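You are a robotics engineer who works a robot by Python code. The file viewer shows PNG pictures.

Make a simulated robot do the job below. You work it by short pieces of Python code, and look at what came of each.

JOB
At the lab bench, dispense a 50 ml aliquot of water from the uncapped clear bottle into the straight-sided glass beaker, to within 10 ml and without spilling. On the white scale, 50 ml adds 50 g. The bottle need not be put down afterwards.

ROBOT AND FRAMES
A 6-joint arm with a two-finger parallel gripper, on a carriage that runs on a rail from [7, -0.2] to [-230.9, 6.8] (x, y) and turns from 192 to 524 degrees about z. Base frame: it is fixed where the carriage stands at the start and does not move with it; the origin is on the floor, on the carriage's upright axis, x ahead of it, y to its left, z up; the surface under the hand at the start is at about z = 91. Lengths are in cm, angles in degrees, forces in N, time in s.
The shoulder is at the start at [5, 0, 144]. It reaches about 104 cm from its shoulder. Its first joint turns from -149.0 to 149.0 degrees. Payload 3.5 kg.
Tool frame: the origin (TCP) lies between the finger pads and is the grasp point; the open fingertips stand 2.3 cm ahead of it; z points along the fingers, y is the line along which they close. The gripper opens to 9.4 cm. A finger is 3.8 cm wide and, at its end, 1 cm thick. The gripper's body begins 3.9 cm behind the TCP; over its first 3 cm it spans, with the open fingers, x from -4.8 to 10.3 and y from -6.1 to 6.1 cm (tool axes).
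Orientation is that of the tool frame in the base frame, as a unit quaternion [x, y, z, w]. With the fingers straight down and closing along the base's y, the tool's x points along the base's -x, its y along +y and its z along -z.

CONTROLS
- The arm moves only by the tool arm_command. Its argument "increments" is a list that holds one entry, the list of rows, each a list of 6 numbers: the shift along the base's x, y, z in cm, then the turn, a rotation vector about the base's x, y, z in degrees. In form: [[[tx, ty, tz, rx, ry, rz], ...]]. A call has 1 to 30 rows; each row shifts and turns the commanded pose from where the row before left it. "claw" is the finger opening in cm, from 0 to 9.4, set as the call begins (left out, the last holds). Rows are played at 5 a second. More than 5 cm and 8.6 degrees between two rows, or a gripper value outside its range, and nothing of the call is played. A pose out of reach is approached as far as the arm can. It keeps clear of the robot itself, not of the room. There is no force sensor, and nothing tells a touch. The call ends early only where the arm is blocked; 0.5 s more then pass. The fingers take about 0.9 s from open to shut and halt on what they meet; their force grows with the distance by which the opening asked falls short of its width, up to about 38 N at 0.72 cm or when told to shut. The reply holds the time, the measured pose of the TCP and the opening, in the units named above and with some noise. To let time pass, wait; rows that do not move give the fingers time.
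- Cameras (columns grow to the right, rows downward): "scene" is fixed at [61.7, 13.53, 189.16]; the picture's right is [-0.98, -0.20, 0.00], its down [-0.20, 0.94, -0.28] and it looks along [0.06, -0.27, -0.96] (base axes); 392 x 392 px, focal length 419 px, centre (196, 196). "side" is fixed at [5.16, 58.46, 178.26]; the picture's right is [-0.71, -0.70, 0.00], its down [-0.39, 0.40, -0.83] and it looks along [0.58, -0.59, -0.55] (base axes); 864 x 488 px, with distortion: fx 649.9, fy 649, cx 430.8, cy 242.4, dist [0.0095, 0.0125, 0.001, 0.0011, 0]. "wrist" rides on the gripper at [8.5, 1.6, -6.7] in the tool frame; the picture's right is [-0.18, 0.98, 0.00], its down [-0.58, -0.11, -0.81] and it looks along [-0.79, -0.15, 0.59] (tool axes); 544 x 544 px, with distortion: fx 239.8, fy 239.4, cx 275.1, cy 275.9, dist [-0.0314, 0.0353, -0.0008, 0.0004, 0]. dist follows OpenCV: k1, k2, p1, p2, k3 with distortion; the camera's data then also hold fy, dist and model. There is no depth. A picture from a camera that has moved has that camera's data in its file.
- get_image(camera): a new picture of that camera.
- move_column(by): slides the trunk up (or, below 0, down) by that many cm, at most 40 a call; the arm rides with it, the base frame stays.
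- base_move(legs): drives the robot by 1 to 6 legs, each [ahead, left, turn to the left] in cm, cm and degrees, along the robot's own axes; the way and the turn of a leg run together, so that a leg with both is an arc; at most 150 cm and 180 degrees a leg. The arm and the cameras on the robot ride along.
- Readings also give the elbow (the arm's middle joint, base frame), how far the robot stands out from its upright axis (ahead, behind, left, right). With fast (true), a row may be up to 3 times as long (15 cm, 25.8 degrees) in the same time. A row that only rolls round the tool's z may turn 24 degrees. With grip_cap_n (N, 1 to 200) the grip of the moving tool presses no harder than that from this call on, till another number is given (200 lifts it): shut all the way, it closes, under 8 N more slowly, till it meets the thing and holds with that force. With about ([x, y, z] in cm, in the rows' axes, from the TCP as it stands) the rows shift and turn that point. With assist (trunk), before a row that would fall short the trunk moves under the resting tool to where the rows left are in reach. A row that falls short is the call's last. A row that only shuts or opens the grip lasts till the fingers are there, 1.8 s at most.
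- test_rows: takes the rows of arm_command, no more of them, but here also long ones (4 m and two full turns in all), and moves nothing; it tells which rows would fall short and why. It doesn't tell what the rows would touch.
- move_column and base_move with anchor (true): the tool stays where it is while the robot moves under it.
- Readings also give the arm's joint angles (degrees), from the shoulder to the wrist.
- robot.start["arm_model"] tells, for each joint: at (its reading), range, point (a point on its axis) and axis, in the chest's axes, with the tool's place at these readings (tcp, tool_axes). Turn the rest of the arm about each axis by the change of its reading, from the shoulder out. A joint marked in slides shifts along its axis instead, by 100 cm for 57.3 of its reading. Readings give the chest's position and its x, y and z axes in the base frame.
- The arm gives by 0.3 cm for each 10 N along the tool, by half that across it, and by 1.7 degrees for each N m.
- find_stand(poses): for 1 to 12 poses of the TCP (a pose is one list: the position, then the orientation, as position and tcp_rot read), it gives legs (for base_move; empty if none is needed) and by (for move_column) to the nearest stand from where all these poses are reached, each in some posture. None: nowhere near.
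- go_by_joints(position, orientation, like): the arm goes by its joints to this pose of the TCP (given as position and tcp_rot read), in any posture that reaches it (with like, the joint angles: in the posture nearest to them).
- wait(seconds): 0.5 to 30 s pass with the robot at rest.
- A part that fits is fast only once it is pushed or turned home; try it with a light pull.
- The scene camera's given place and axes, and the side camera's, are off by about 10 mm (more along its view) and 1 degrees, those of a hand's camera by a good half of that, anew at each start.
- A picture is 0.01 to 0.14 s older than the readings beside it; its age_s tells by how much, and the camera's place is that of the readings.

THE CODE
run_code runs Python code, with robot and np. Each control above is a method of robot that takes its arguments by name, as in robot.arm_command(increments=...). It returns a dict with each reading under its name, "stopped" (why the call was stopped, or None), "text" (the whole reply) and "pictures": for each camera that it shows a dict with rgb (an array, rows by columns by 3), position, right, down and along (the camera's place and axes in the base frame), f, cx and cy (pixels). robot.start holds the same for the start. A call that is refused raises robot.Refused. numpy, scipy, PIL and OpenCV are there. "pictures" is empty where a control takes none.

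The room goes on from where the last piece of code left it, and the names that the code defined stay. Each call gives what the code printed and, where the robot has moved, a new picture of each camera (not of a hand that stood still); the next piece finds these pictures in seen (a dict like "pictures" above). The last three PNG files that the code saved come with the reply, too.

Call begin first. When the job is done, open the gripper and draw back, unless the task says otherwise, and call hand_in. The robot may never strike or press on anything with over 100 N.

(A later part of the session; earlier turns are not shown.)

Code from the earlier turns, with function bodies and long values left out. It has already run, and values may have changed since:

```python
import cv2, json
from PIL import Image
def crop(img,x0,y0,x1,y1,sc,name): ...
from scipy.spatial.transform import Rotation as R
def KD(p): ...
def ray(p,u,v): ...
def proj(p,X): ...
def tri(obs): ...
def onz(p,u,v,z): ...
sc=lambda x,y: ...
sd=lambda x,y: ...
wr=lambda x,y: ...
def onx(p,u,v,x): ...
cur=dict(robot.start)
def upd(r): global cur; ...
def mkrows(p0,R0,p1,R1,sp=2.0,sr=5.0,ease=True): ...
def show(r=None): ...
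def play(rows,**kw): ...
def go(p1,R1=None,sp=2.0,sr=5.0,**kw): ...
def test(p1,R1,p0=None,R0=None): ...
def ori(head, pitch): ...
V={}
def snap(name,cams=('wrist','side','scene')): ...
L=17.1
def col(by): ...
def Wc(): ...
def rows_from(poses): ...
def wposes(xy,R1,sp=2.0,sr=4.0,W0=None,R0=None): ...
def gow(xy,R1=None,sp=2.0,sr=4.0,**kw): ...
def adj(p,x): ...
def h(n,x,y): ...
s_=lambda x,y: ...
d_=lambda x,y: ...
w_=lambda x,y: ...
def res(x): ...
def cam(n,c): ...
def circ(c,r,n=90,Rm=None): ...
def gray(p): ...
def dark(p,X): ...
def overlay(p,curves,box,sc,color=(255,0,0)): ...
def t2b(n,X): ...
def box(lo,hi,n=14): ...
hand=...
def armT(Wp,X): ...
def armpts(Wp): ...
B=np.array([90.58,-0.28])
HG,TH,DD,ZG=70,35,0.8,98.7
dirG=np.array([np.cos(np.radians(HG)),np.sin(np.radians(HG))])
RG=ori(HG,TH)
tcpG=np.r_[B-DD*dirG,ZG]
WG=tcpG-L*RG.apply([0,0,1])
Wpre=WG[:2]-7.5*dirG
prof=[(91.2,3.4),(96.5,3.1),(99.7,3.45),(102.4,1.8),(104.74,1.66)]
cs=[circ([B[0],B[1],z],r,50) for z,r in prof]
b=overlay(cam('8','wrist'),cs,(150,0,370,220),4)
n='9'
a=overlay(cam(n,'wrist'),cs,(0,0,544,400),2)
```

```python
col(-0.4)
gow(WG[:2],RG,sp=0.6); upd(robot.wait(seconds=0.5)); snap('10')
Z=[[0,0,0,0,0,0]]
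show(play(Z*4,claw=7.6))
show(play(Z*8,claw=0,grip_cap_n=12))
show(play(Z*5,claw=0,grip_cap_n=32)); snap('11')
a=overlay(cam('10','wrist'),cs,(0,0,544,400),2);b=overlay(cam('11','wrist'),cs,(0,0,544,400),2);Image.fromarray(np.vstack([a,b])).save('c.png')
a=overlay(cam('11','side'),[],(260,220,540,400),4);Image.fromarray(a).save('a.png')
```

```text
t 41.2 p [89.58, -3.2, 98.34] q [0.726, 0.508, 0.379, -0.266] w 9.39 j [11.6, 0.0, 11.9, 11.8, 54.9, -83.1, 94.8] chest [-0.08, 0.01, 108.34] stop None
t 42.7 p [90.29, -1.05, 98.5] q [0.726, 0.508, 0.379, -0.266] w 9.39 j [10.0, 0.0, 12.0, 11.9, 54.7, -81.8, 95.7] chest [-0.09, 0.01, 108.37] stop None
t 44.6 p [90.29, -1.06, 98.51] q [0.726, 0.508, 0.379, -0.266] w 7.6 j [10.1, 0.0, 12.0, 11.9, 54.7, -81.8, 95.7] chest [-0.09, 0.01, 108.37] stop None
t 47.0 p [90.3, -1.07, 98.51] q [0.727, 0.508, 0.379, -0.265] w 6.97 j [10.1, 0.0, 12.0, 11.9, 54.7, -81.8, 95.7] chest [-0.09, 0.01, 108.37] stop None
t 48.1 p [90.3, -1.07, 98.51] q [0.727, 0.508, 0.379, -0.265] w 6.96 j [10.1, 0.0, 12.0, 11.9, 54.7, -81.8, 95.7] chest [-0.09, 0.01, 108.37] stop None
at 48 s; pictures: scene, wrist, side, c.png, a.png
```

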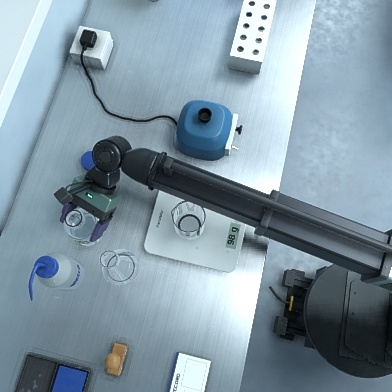

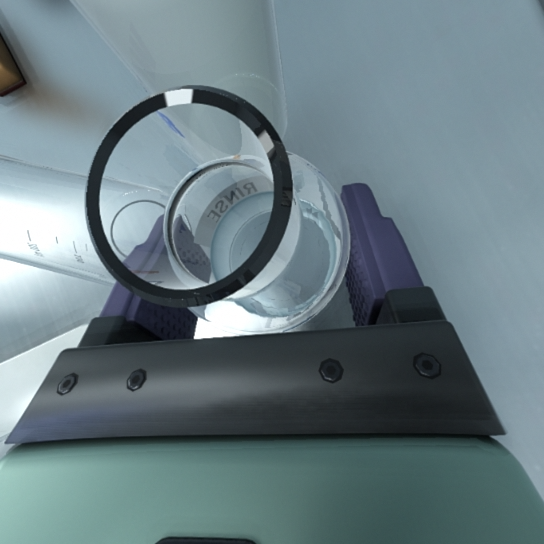

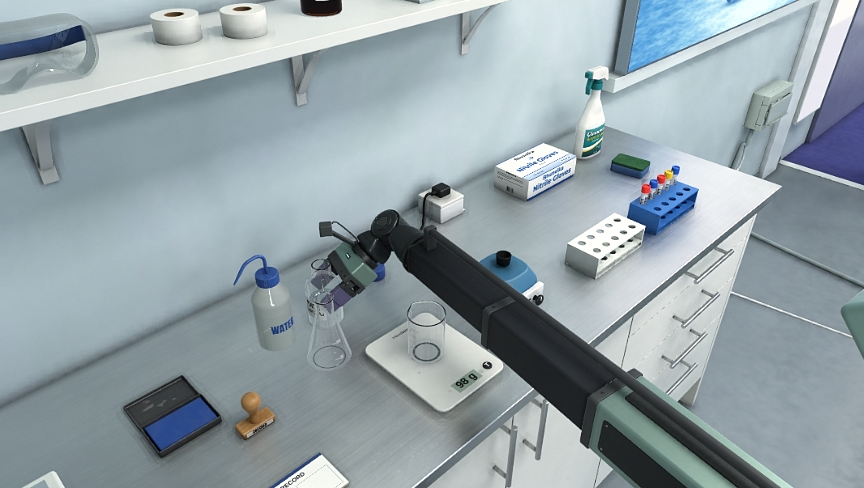

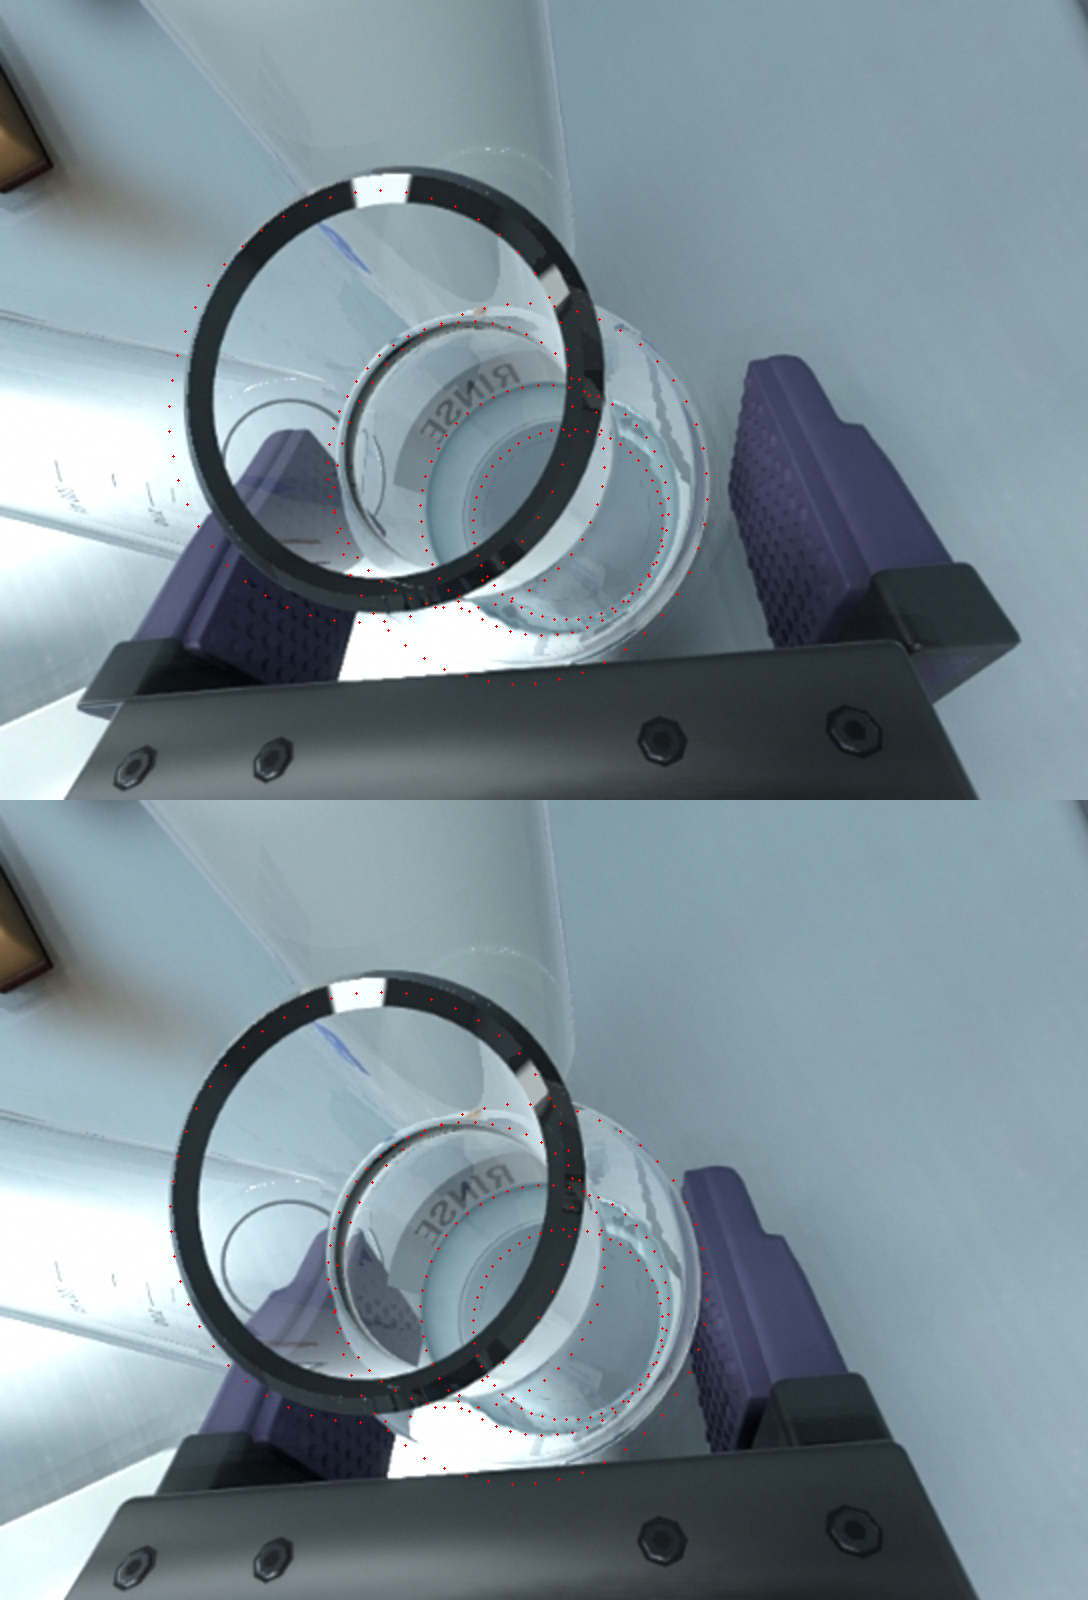

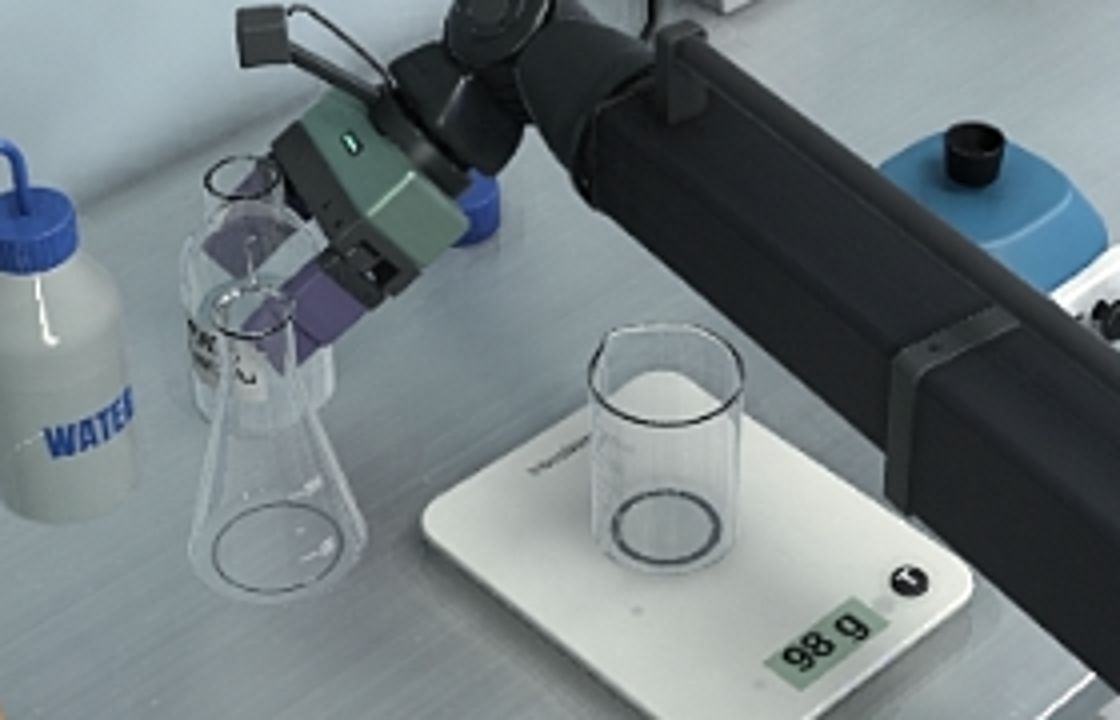

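```python
p11=V['11']['p'];R11=R.from_quat(V['11']['q'])
def b2t(X): return R11.inv().apply(np.array(X)-p11)
Bh=B+0.05*dirG
mouth_t=b2t([*Bh,104.72]);axis_t=R11.inv().apply([0,0,1]);lip_t=b2t([*(Bh+1.7*dirG),104.72])
bot_t=np.vstack([b2t(circ([*Bh,z],r,36)) for z,r in [(91.0,3.5),(95,3.5),(99.7,3.5),(101.2,2.9),(102.4,1.85),(104.72,1.85)]])
print(mouth_t,axis_t,lip_t)
col(2); snap('12',('wrist',))
col(8); col(10); upd(robot.wait(seconds=0.5)); snap('13')
ring=b2t(circ([*Bh,104.72],1.66,60))
ims=[overlay(cam(n,'wrist'),[t2b(n,ring)],(60,60,380,360),2) for n in ('11','12','13')]
Image.fromarray(np.hstack(ims)).save('a.png')
Image.fromarray(overlay(cam('13','side'),[t2b('13',bot_t)],(220,90,460,330),4)).save('b.png')
```

```text
[ 5.60017177 -0.01021909 -2.82681518] [ 8.19929652e-01 -2.45887138e-04 -5.72464239e-01] [ 6.57335878 -0.01330119 -1.43293658]
t 49.0 p [90.17, -1.04, 100.45] q [0.726, 0.51, 0.378, -0.265] w 6.96 j [10.0, 0.0, 12.0, 11.9, 54.6, -81.8, 95.8] chest [-0.03, -0.03, 110.42] stop None
t 50.5 p [90.25, -1.01, 108.53] q [0.726, 0.51, 0.378, -0.265] w 6.96 j [10.0, 0.0, 12.0, 11.9, 54.6, -81.8, 95.8] chest [0.04, -0.0, 118.35] stop None
t 52.2 p [90.26, -1.04, 118.43] q [0.726, 0.509, 0.378, -0.265] w 6.96 j [10.1, 0.0, 12.0, 11.9, 54.7, -81.8, 95.7] chest [0.01, 0.05, 128.35] stop None
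at 53 s; pictures: scene, wrist, side, a.png, b.png
```

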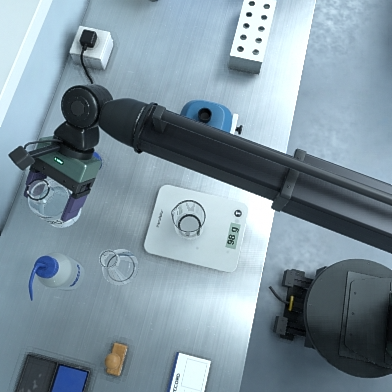

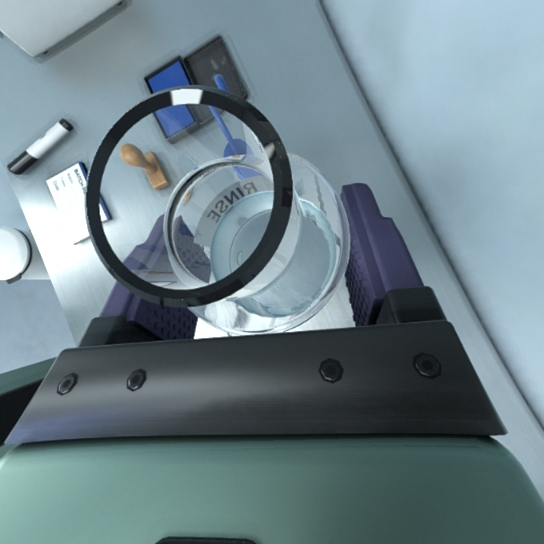

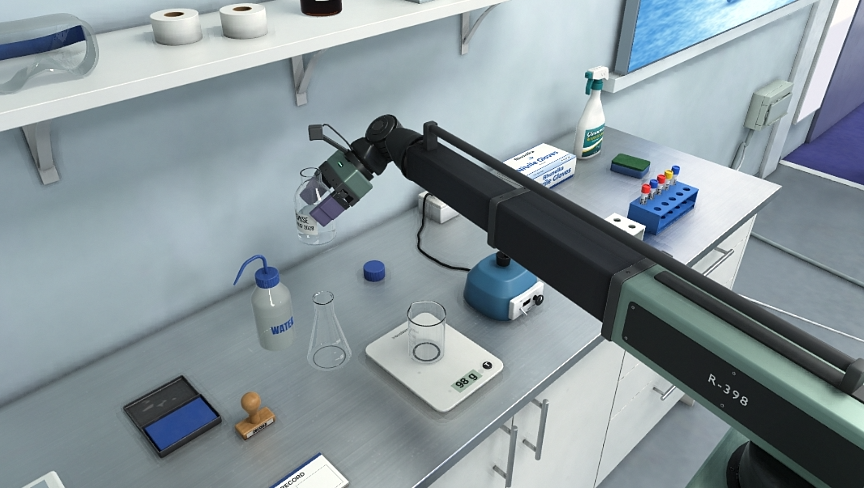

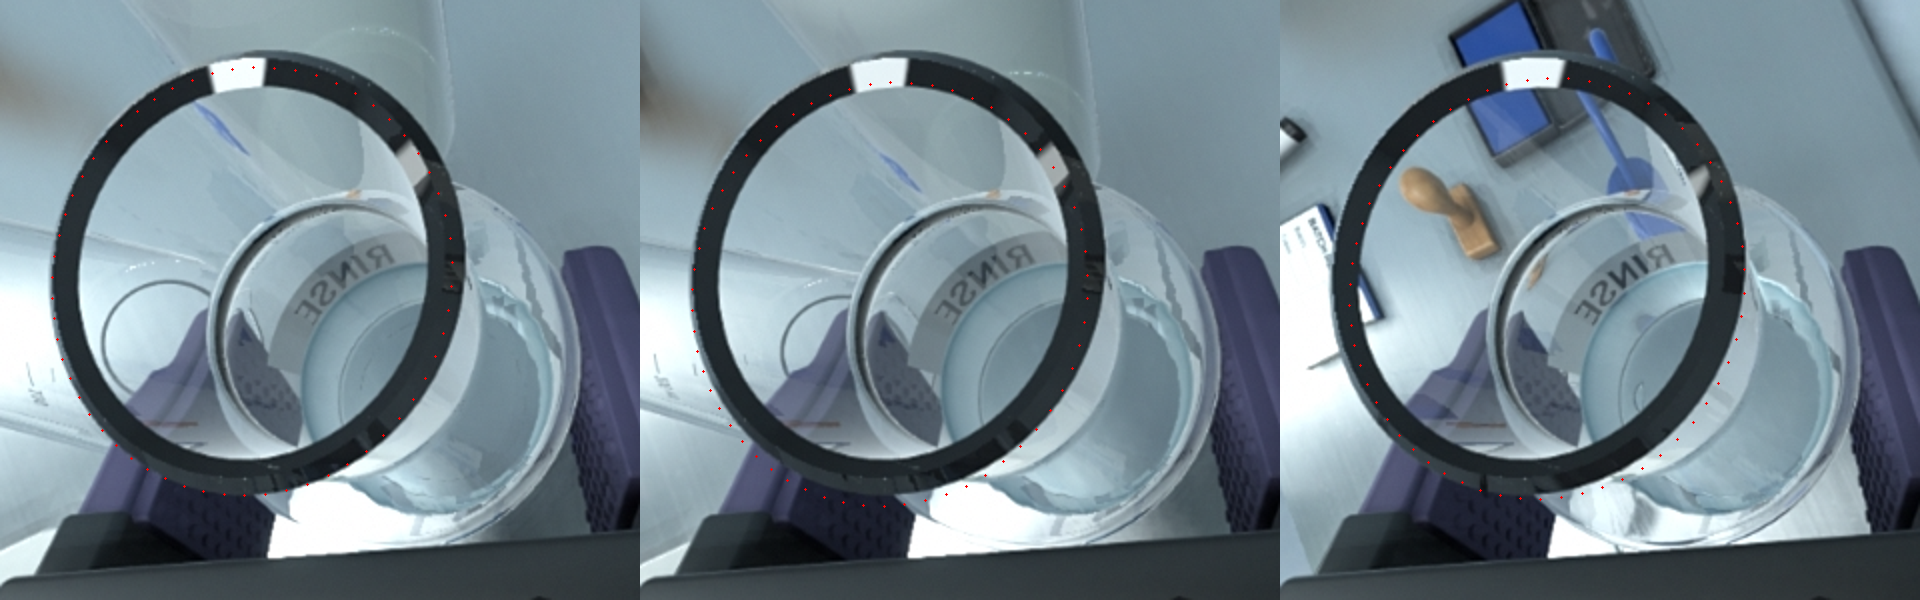

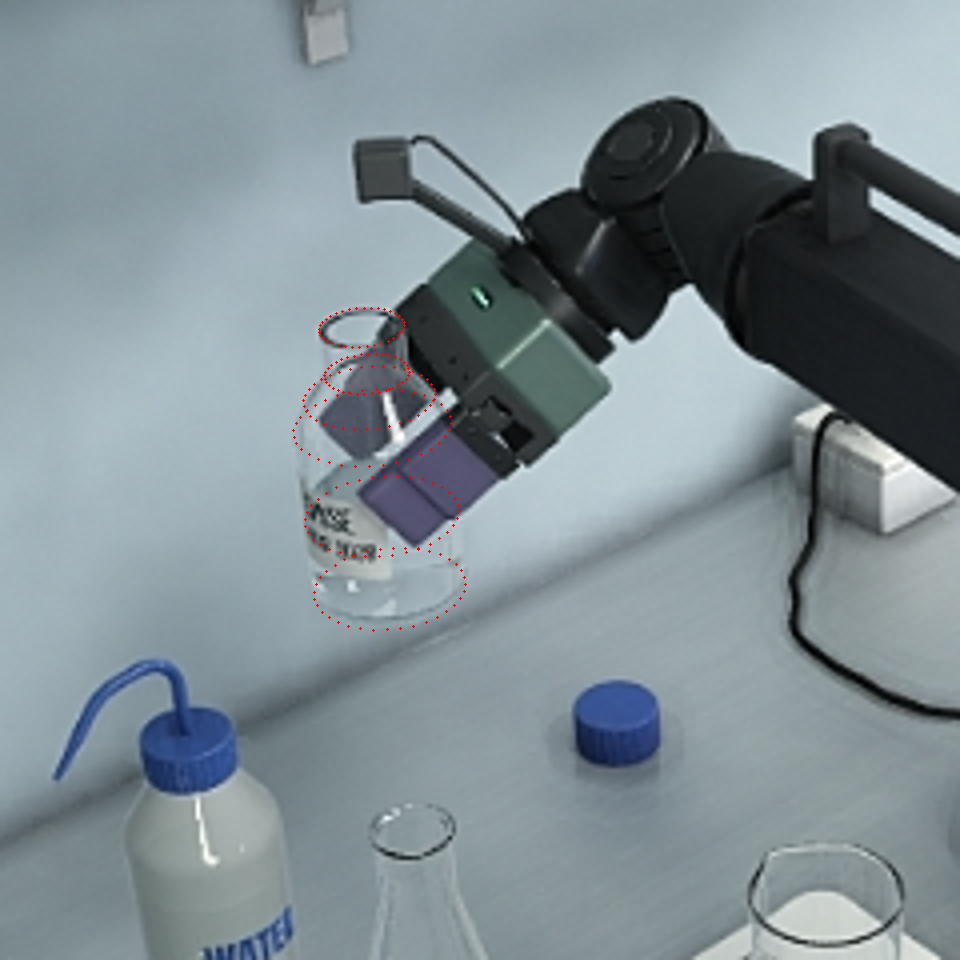

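```python
K=np.array([67.69,-6.22]);ZR=101.9;HP=45
dirP=np.array([np.cos(np.radians(HP)),np.sin(np.radians(HP))])
zz=np.r_[np.linspace(91,99.7,12),np.linspace(100,104.72,16)]
rp=lambda z:np.interp(z,[91,99.6,100.5,101.3,102.4,104.72],[3.5,3.5,3.3,2.8,1.85,1.85])
surf_t=np.vstack([b2t(circ([*Bh,z],rp(z),48)) for z in zz])
def pourpose(al,Wz,back=0.7):
    Rr=ori(HP,TH+al);off=Rr.apply(lip_t+[0,0,L]);W=np.r_[K-back*dirP-off[:2],Wz]
    return W+L*Rr.apply([0,0,1]),Rr,W
rimp=circ([*K,ZR],3.45,90)
from scipy.spatial import cKDTree
def clear(p,Rr):
    S=p+Rr.apply(np.vstack([surf_t,hand]));return round(cKDTree(S).query(rimp)[0].min(),2),round(S[:,2].min(),1),(p+Rr.apply(lip_t)).round(1)
for al,Wz in [(0,128.3),(20,128.3),(35,128.3),(45,128.3),(55,128.3),(55,124.5),(62,124.5),(68,124.5),(68,122),(74,122),(80,122),(86,122),(90,122)]:
    p,Rr,W=pourpose(al,Wz);print(al,Wz,W.round(1),clear(p,Rr))
# volume model
g=np.mgrid[-3.2:3.2:.08,-3.2:3.2:.08,91.4:104.72:.08].reshape(3,-1).T
g=g[np.hypot(g[:,0],g[:,1])<rp(g[:,2])-0.33];dv=.08**3
print('V0',(g[:,2]<96.3).sum()*dv)
for al in range(66,92,2):
    a=np.radians(al);hgt=(g[:,2]-104.72)*np.cos(a)-(g[:,0]-1.52)*np.sin(a);print(al,round((hgt<0).sum()*dv),end='; ')
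p,Rr,W=pourpose(0,Wc()[2])
ps=wposes(W[:2],Rr,sp=4,sr=8)+[pourpose(a,Wc()[2])[:2] for a in range(6,96,6)]
print(len(ps),robot.test_rows(increments=[rows_from(ps)])['text'])
```

```text
0 128.3 [ 55.5 -18.5 128.3] (np.float64(9.08), np.float64(111.0), array([ 67.2,  -6.7, 124.7]))
20 128.3 [ 57.  -16.9 128.3] (np.float64(3.84), np.float64(105.7), array([ 67.2,  -6.7, 119.2]))
35 128.3 [ 59.  -14.9 128.3] (np.float64(3.96), np.float64(103.6), array([ 67.2,  -6.7, 115.8]))
45 128.3 [ 60.7 -13.2 128.3] (np.float64(4.84), np.float64(103.1), array([ 67.2,  -6.7, 114. ]))
55 128.3 [ 62.6 -11.4 128.3] (np.float64(5.44), np.float64(103.3), array([ 67.2,  -6.7, 112.6]))
55 124.5 [ 62.6 -11.4 124.5] (np.float64(2.35), np.float64(99.5), array([ 67.2,  -6.7, 108.8]))
62 124.5 [ 63.9 -10.  124.5] (np.float64(2.48), np.float64(100.1), array([ 67.2,  -6.7, 108.1]))
68 124.5 [ 65.2  -8.8 124.5] (np.float64(2.65), np.float64(101.0), array([ 67.2,  -6.7, 107.8]))
68 122 [ 65.2  -8.8 122. ] (np.float64(0.64), np.float64(98.5), array([ 67.2,  -6.7, 105.3]))
74 122 [ 66.4  -7.5 122. ] (np.float64(0.96), np.float64(99.6), array([ 67.2,  -6.7, 105. ]))
80 122 [ 67.7  -6.3 122. ] (np.float64(1.38), np.float64(100.9), array([ 67.2,  -6.7, 105. ]))
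86 122 [ 68.9  -5.  122. ] (np.float64(1.94), np.float64(102.5), array([ 67.2,  -6.7, 105.2]))
90 122 [ 69.8  -4.2 122. ] (np.float64(2.4), np.float64(103.6), array([ 67.2,  -6.7, 105.4]))
V0 156.84710400000003
66 270; 68 259; 70 246; 72 229; 74 212; 76 193; 78 174; 80 155; 82 135; 84 116; 86 98; 88 80; 90 64; 28 every row is in reach
at 53 s; pictures: scene, wrist, side
```

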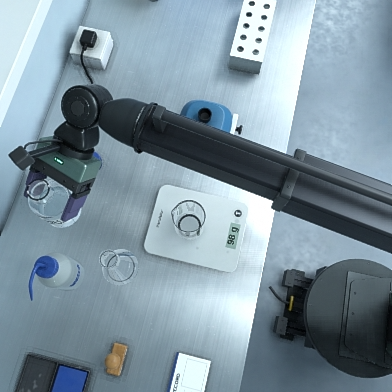

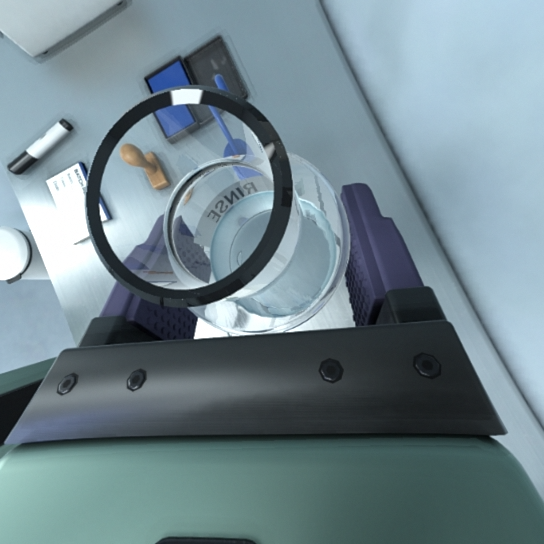

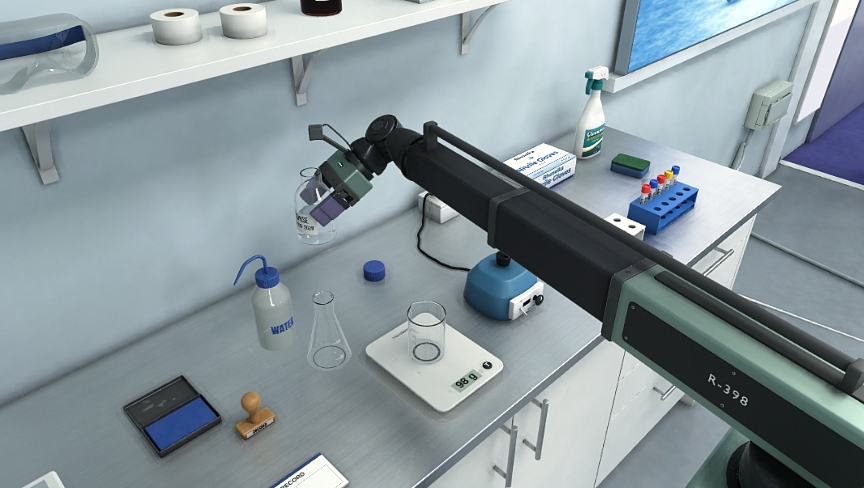

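```python
Wz=Wc()[2]
p,Rr,W=pourpose(0,Wz)
gow(W[:2],Rr,sp=1.6,sr=3)
def tilt(a0,a1,rate=2.0,back=0.7,Wz=None):
    Wz=Wc()[2] if Wz is None else Wz
    n=max(1,int(np.ceil(1.5*abs(a1-a0)/rate)));t=np.linspace(0,1,n+1);s=3*t**2-2*t**3
    return rows_from([pourpose(a0+(a1-a0)*x,Wz,back)[:2] for x in s])
def state():
    Rr=R.from_quat(cur['tcp_rot']);p=np.array(cur['position'])
    print('tilt',round(np.degrees(np.arccos(Rr.apply(axis_t)[2])),2),'clear,minz,lip',clear(p,Rr))
state()
show(play(tilt(0,55,2.8)));upd(robot.wait(seconds=1));state();snap('14')
def views(n):
    Image.fromarray(overlay(cam(n,'side'),[t2b(n,bot_t),rimp],(360,210,540,410),5)).save('a.png')
    Image.fromarray(overlay(cam(n,'scene'),[t2b(n,bot_t),rimp],(130,130,280,280),6)).save('b.png')
views('14')
```

```text
t 58.8 p [65.43, -8.51, 118.39] q [0.82, 0.339, 0.426, -0.176] w 6.96 j [20.1, 0.0, 4.0, 3.9, 52.3, -69.9, 104.8] chest [-0.02, 0.05, 128.35] stop None
tilt 0.18 clear,minz,lip (np.float64(8.97), np.float64(110.9), array([ 67.3,  -6.7, 124.6]))
t 65.6 p [62.49, -11.31, 111.04] q [0.924, 0.382, 0.001, 0.0] w 6.96 j [11.1, 0.0, 5.4, 5.3, 0.1, -89.8, 123.8] chest [-0.07, -0.07, 128.45] stop None
tilt 54.97 clear,minz,lip (np.float64(5.3), np.float64(103.1), array([ 67.1,  -6.7, 112.5]))
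at 67 s; pictures: scene, wrist, side, a.png, b.png
```

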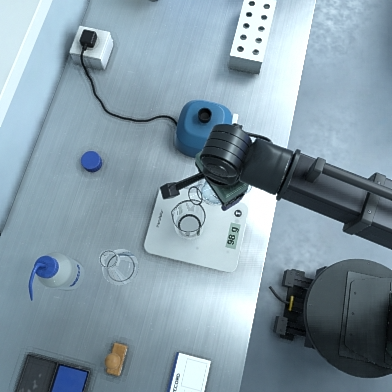

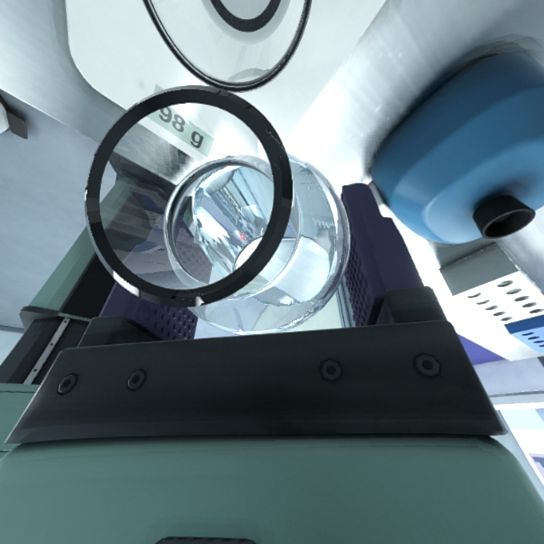

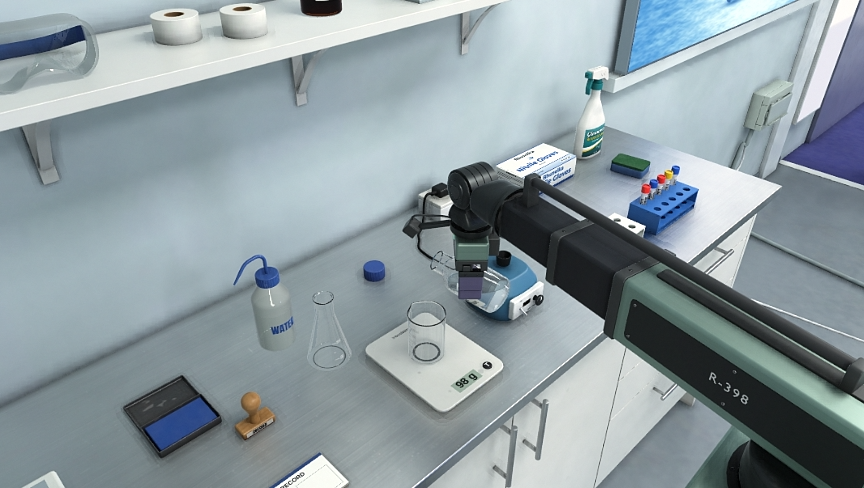

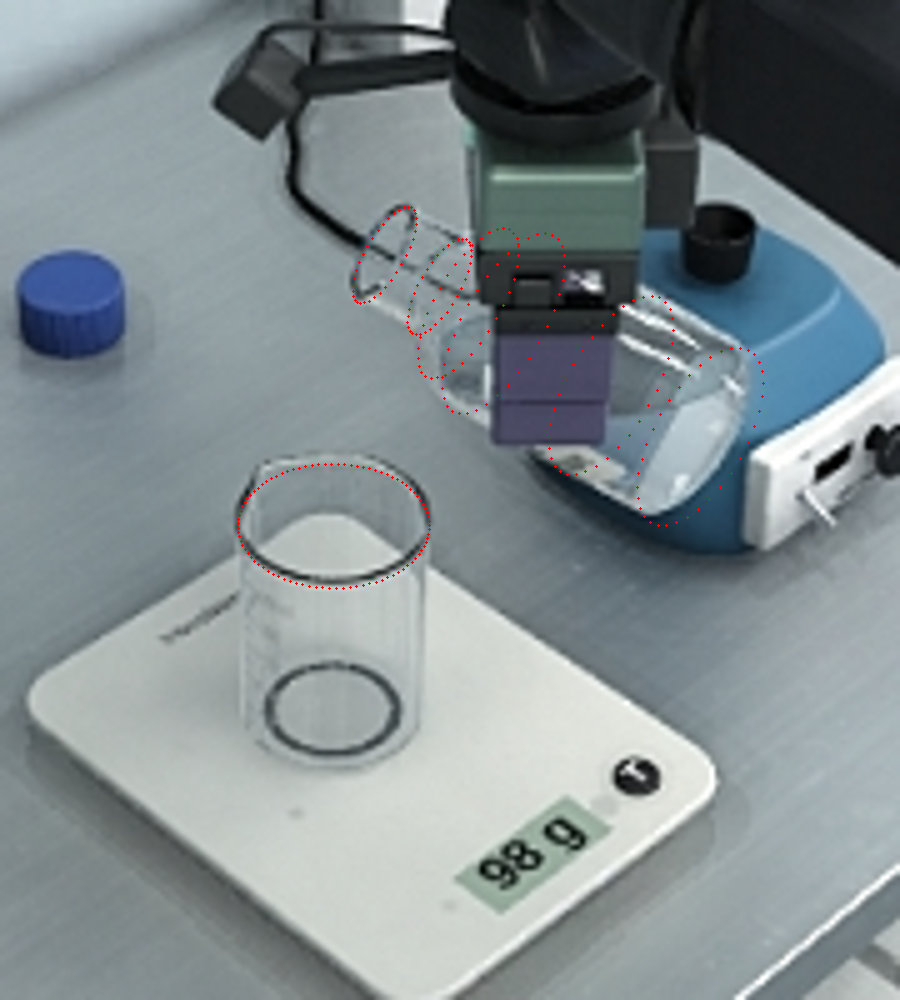

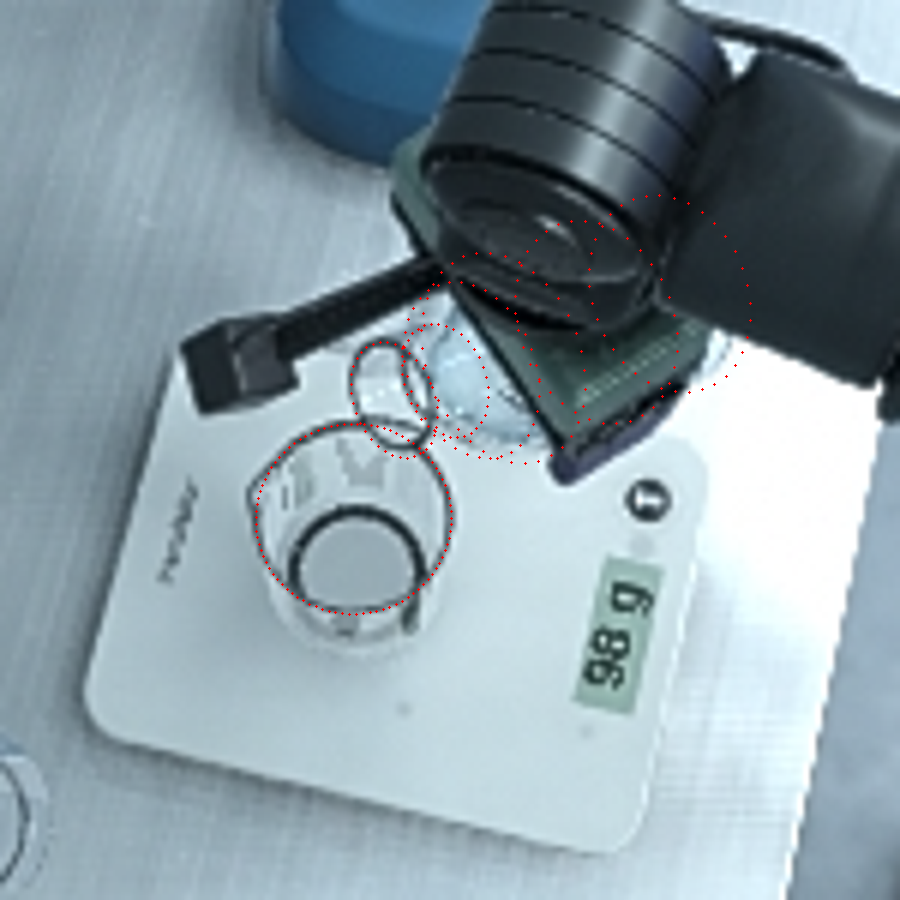

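```python
ZR=102.1;rimp=circ([*K,ZR],3.45,90)
col(-3.7);state()
show(play(tilt(55,70,1.2)));upd(robot.wait(seconds=1));state()
col(122.8-cur['chest position'][2]);upd(robot.wait(seconds=1));state();snap('15');views('15')
```

```text
t 67.7 p [62.58, -11.43, 107.46] q [0.924, 0.382, 0.001, 0.0] w 6.96 j [11.1, 0.0, 5.4, 5.3, 0.1, -89.8, 123.8] chest [0.0, -0.01, 124.7] stop None
tilt 54.97 clear,minz,lip (np.float64(2.24), np.float64(99.6), array([ 67.2,  -6.8, 108.9]))
t 71.7 p [62.49, -11.45, 108.03] q [0.916, 0.379, -0.12, 0.052] w 6.96 j [7.7, 0.0, 6.1, 6.0, -12.1, -98.9, 126.4] chest [0.05, -0.02, 124.8] stop None
tilt 70.11 clear,minz,lip (np.float64(2.58), np.float64(101.3), array([ 67.2,  -6.7, 107.7]))
t 73.6 p [62.5, -11.38, 106.07] q [0.916, 0.379, -0.12, 0.052] w 6.96 j [7.8, 0.0, 6.1, 6.0, -12.1, -98.9, 126.3] chest [0.07, 0.03, 122.66] stop None
tilt 70.11 clear,minz,lip (np.float64(0.96), np.float64(99.4), array([ 67.3,  -6.6, 105.8]))
at 75 s; pictures: scene, wrist, side, a.png, b.png
```

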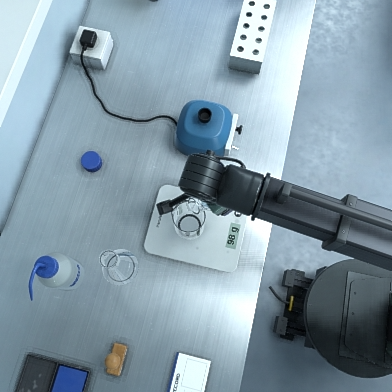

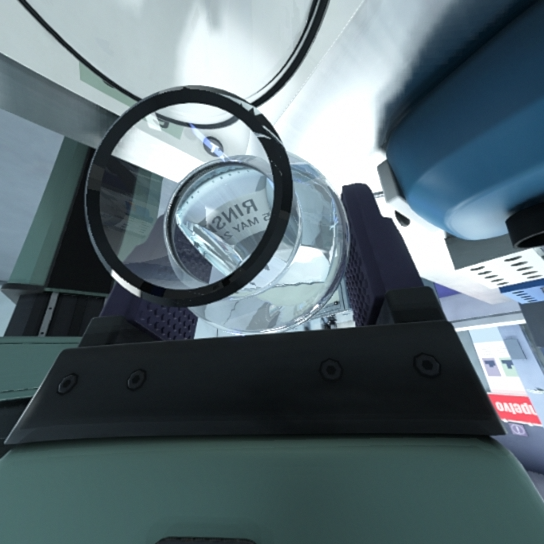

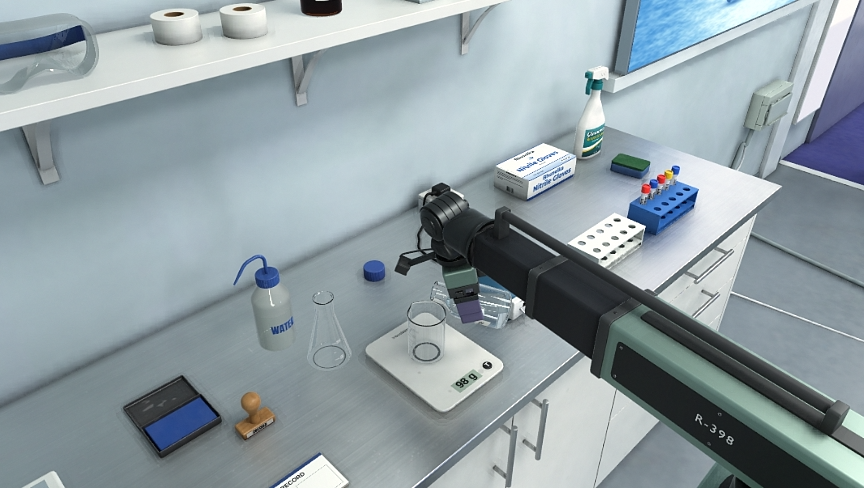

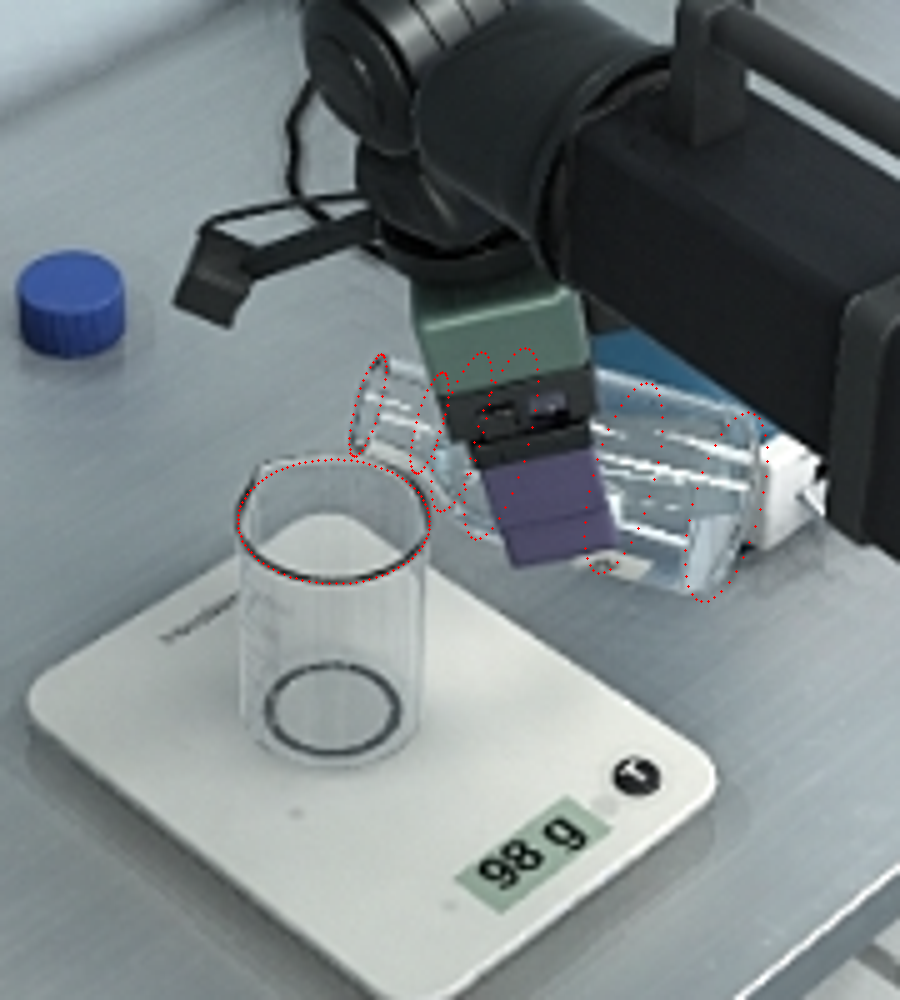

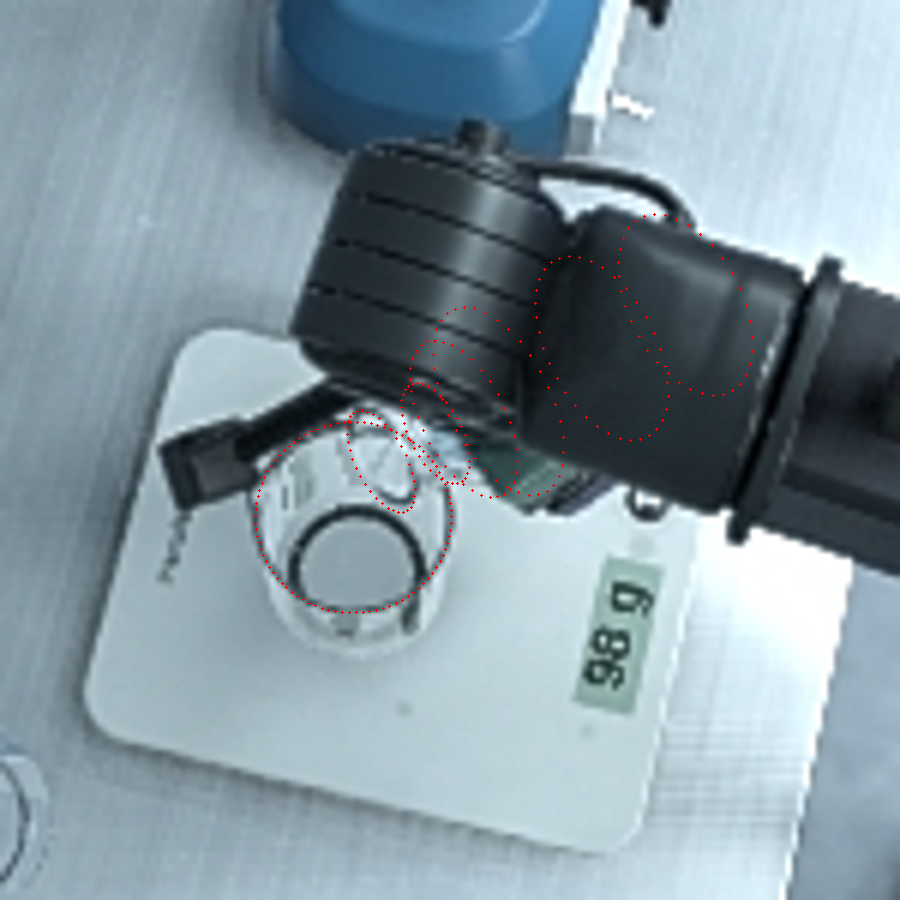

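```python
from PIL import ImageDraw
def disp(p):
    # rectified view of the scale's display from the side camera
    src=np.float32([[360+456/5,210+878/5],[360+570/5,210+795/5],[360+612/5,210+830/5],[360+500/5,210+912/5]])-0.5
    M=cv2.getPerspectiveTransform(src,np.float32([[15,10],[215,10],[215,90],[15,90]]))
    return cv2.warpPerspective(np.asarray(p['rgb']).astype(np.uint8),M,(230,100),flags=cv2.INTER_CUBIC)
log=[]
def look(tag):
    p=robot.get_image(camera='side')['pictures']['side']
    top=np.array(Image.fromarray(p['rgb']).crop((400,270,460,370)).resize((230,383),Image.BICUBIC))
    im=Image.fromarray(np.vstack([top,disp(p)]));ImageDraw.Draw(im).text((4,4),tag,fill=(255,0,0));log.append(np.array(im))
def sheet():
    global log
    Image.fromarray(np.hstack(log[-7:])).save('c.png');log=[]
AL=70
def step(a1,rate=0.5,w=1.5):
    global AL
    play(tilt(AL,a1,rate));AL=a1;look(f'{AL} t{cur["time"]}')
    upd(robot.wait(seconds=w));look(f'{AL} t{cur["time"]}');state()
step(74,0.8);step(76);step(77);sheet()
```

```text
tilt 73.97 clear,minz,lip (np.float64(1.16), np.float64(100.0), array([ 67.2,  -6.7, 105.6]))
tilt 75.89 clear,minz,lip (np.float64(1.29), np.float64(100.6), array([ 67.3,  -6.7, 105.6]))
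tilt 76.9 clear,minz,lip (np.float64(1.32), np.float64(100.7), array([ 67.3,  -6.6, 105.6]))
at 84 s; pictures: scene, wrist, side, c.png
```

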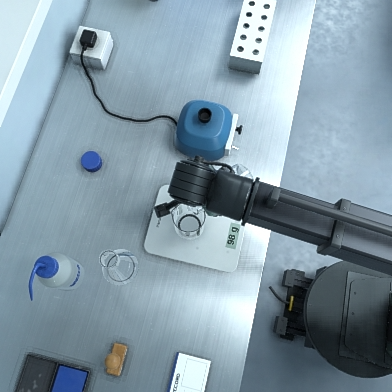

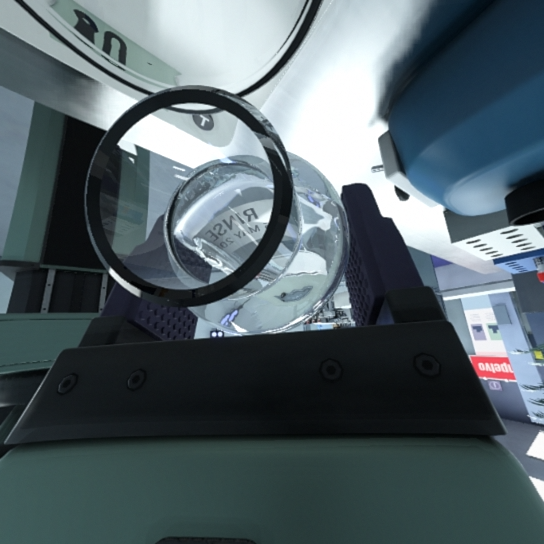

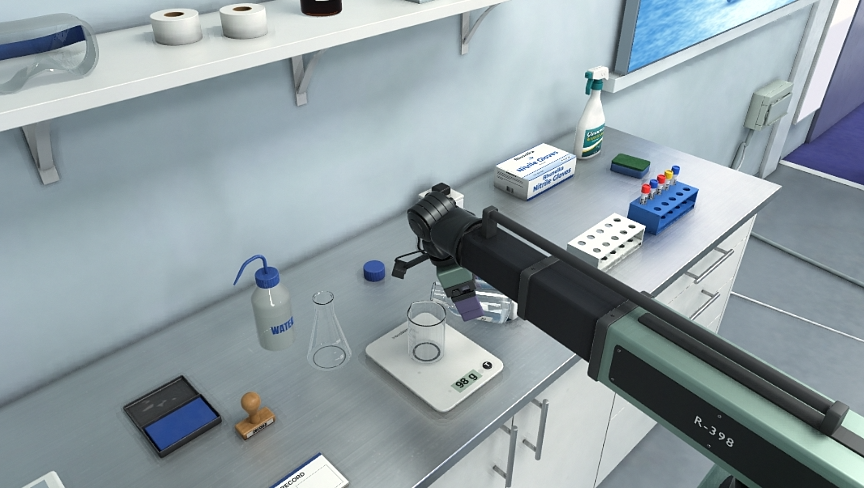

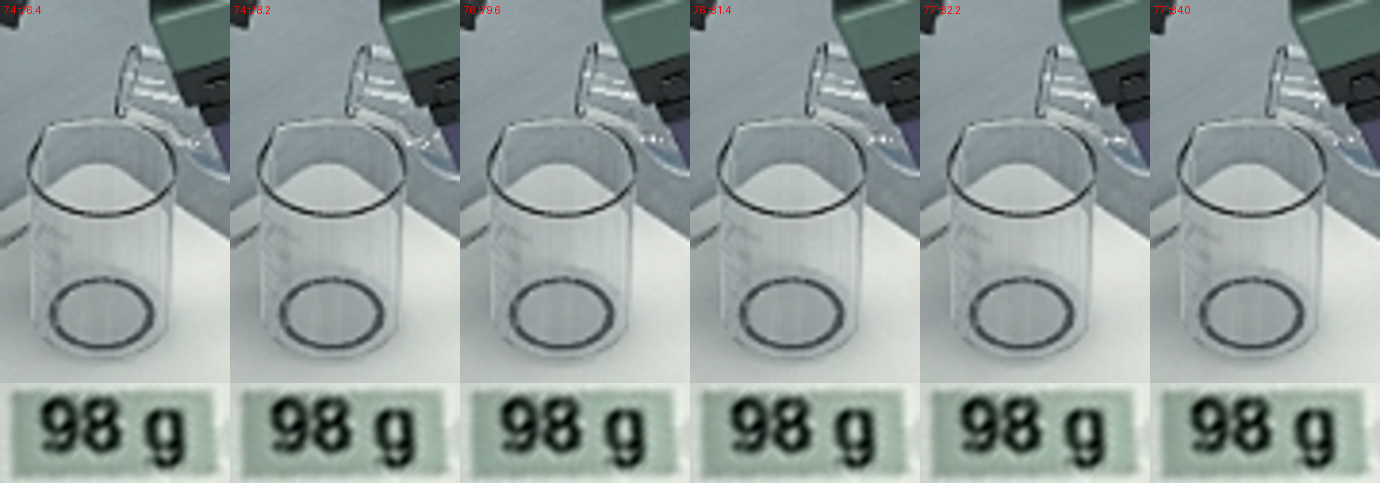

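```python
play([[*(0.1*dirP),0,0,0,0]]*4)
step(78);step(79);step(80,w=2);sheet()
```

```text
tilt 77.94 clear,minz,lip (np.float64(1.15), np.float64(100.9), array([ 67.5,  -6.3, 105.5]))
tilt 78.97 clear,minz,lip (np.float64(1.4), np.float64(101.3), array([ 67.4,  -6.3, 105.7]))
tilt 79.9 clear,minz,lip (np.float64(1.46), np.float64(101.5), array([ 67.6,  -6.4, 105.7]))
at 93 s; pictures: scene, wrist, side, c.png
```

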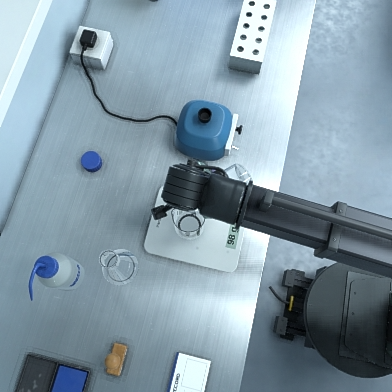

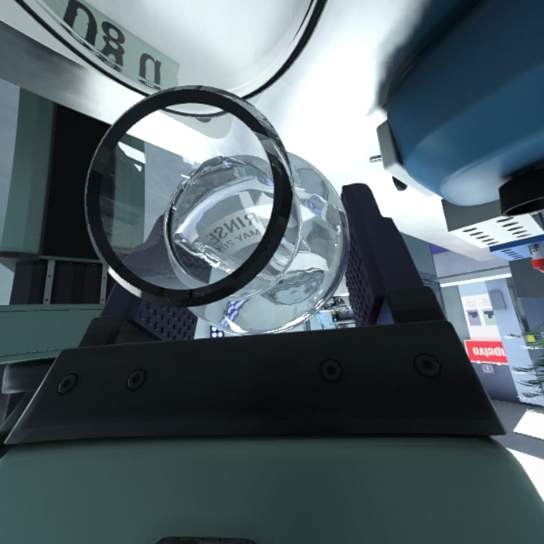

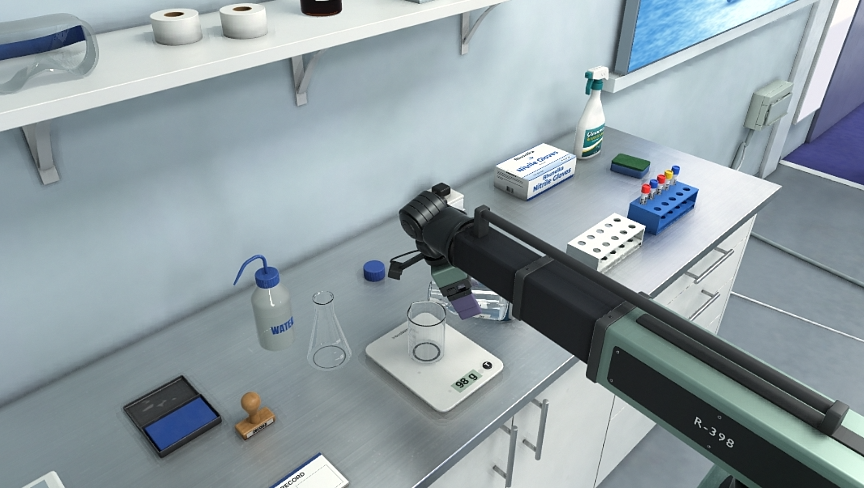

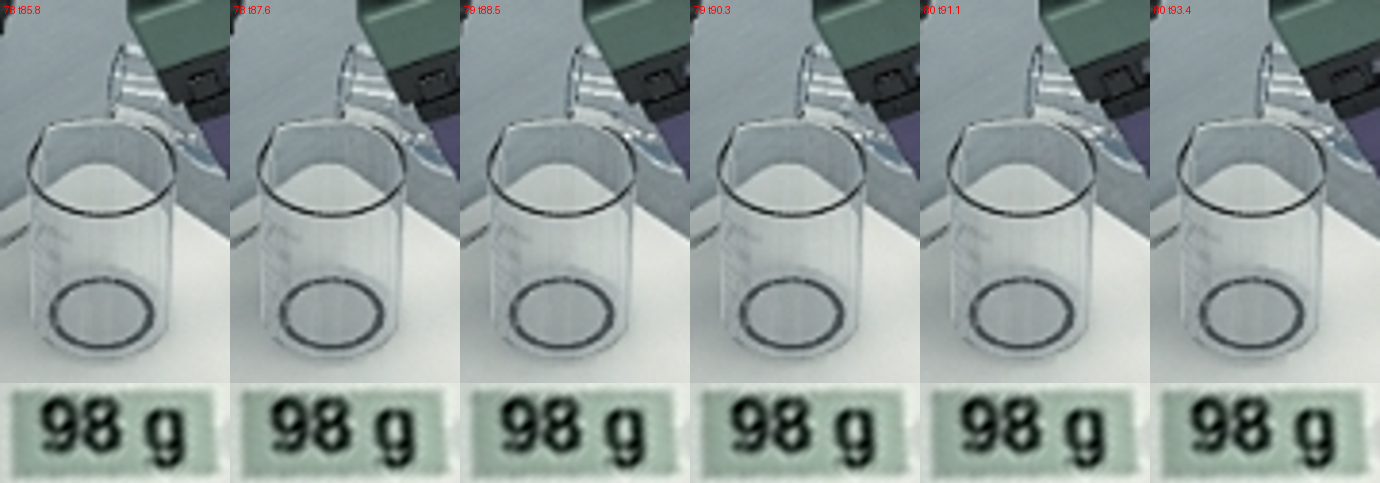

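```python
def dnow():
    d=disp(robot.get_image(camera='side')['pictures']['side']).astype(float).mean(2)[12:88,20:210];return (d-d.mean())/d.std()
ref=dnow();print((ref*dnow()).mean())
for a in (81,82,83):
    step(a,w=2);c=(ref*dnow()).mean();print(a,c)
    if c<0.97:break
sheet()
```

```text
0.9998520545348122
tilt 81.34 clear,minz,lip (np.float64(1.51), np.float64(101.7), array([ 67.4,  -6.4, 105.5]))
81 0.9998020748677222
tilt 82.2 clear,minz,lip (np.float64(1.53), np.float64(101.9), array([ 67.5,  -6.5, 105.5]))
82 0.27099250309656947
at 100 s; pictures: scene, wrist, side, c.png
```

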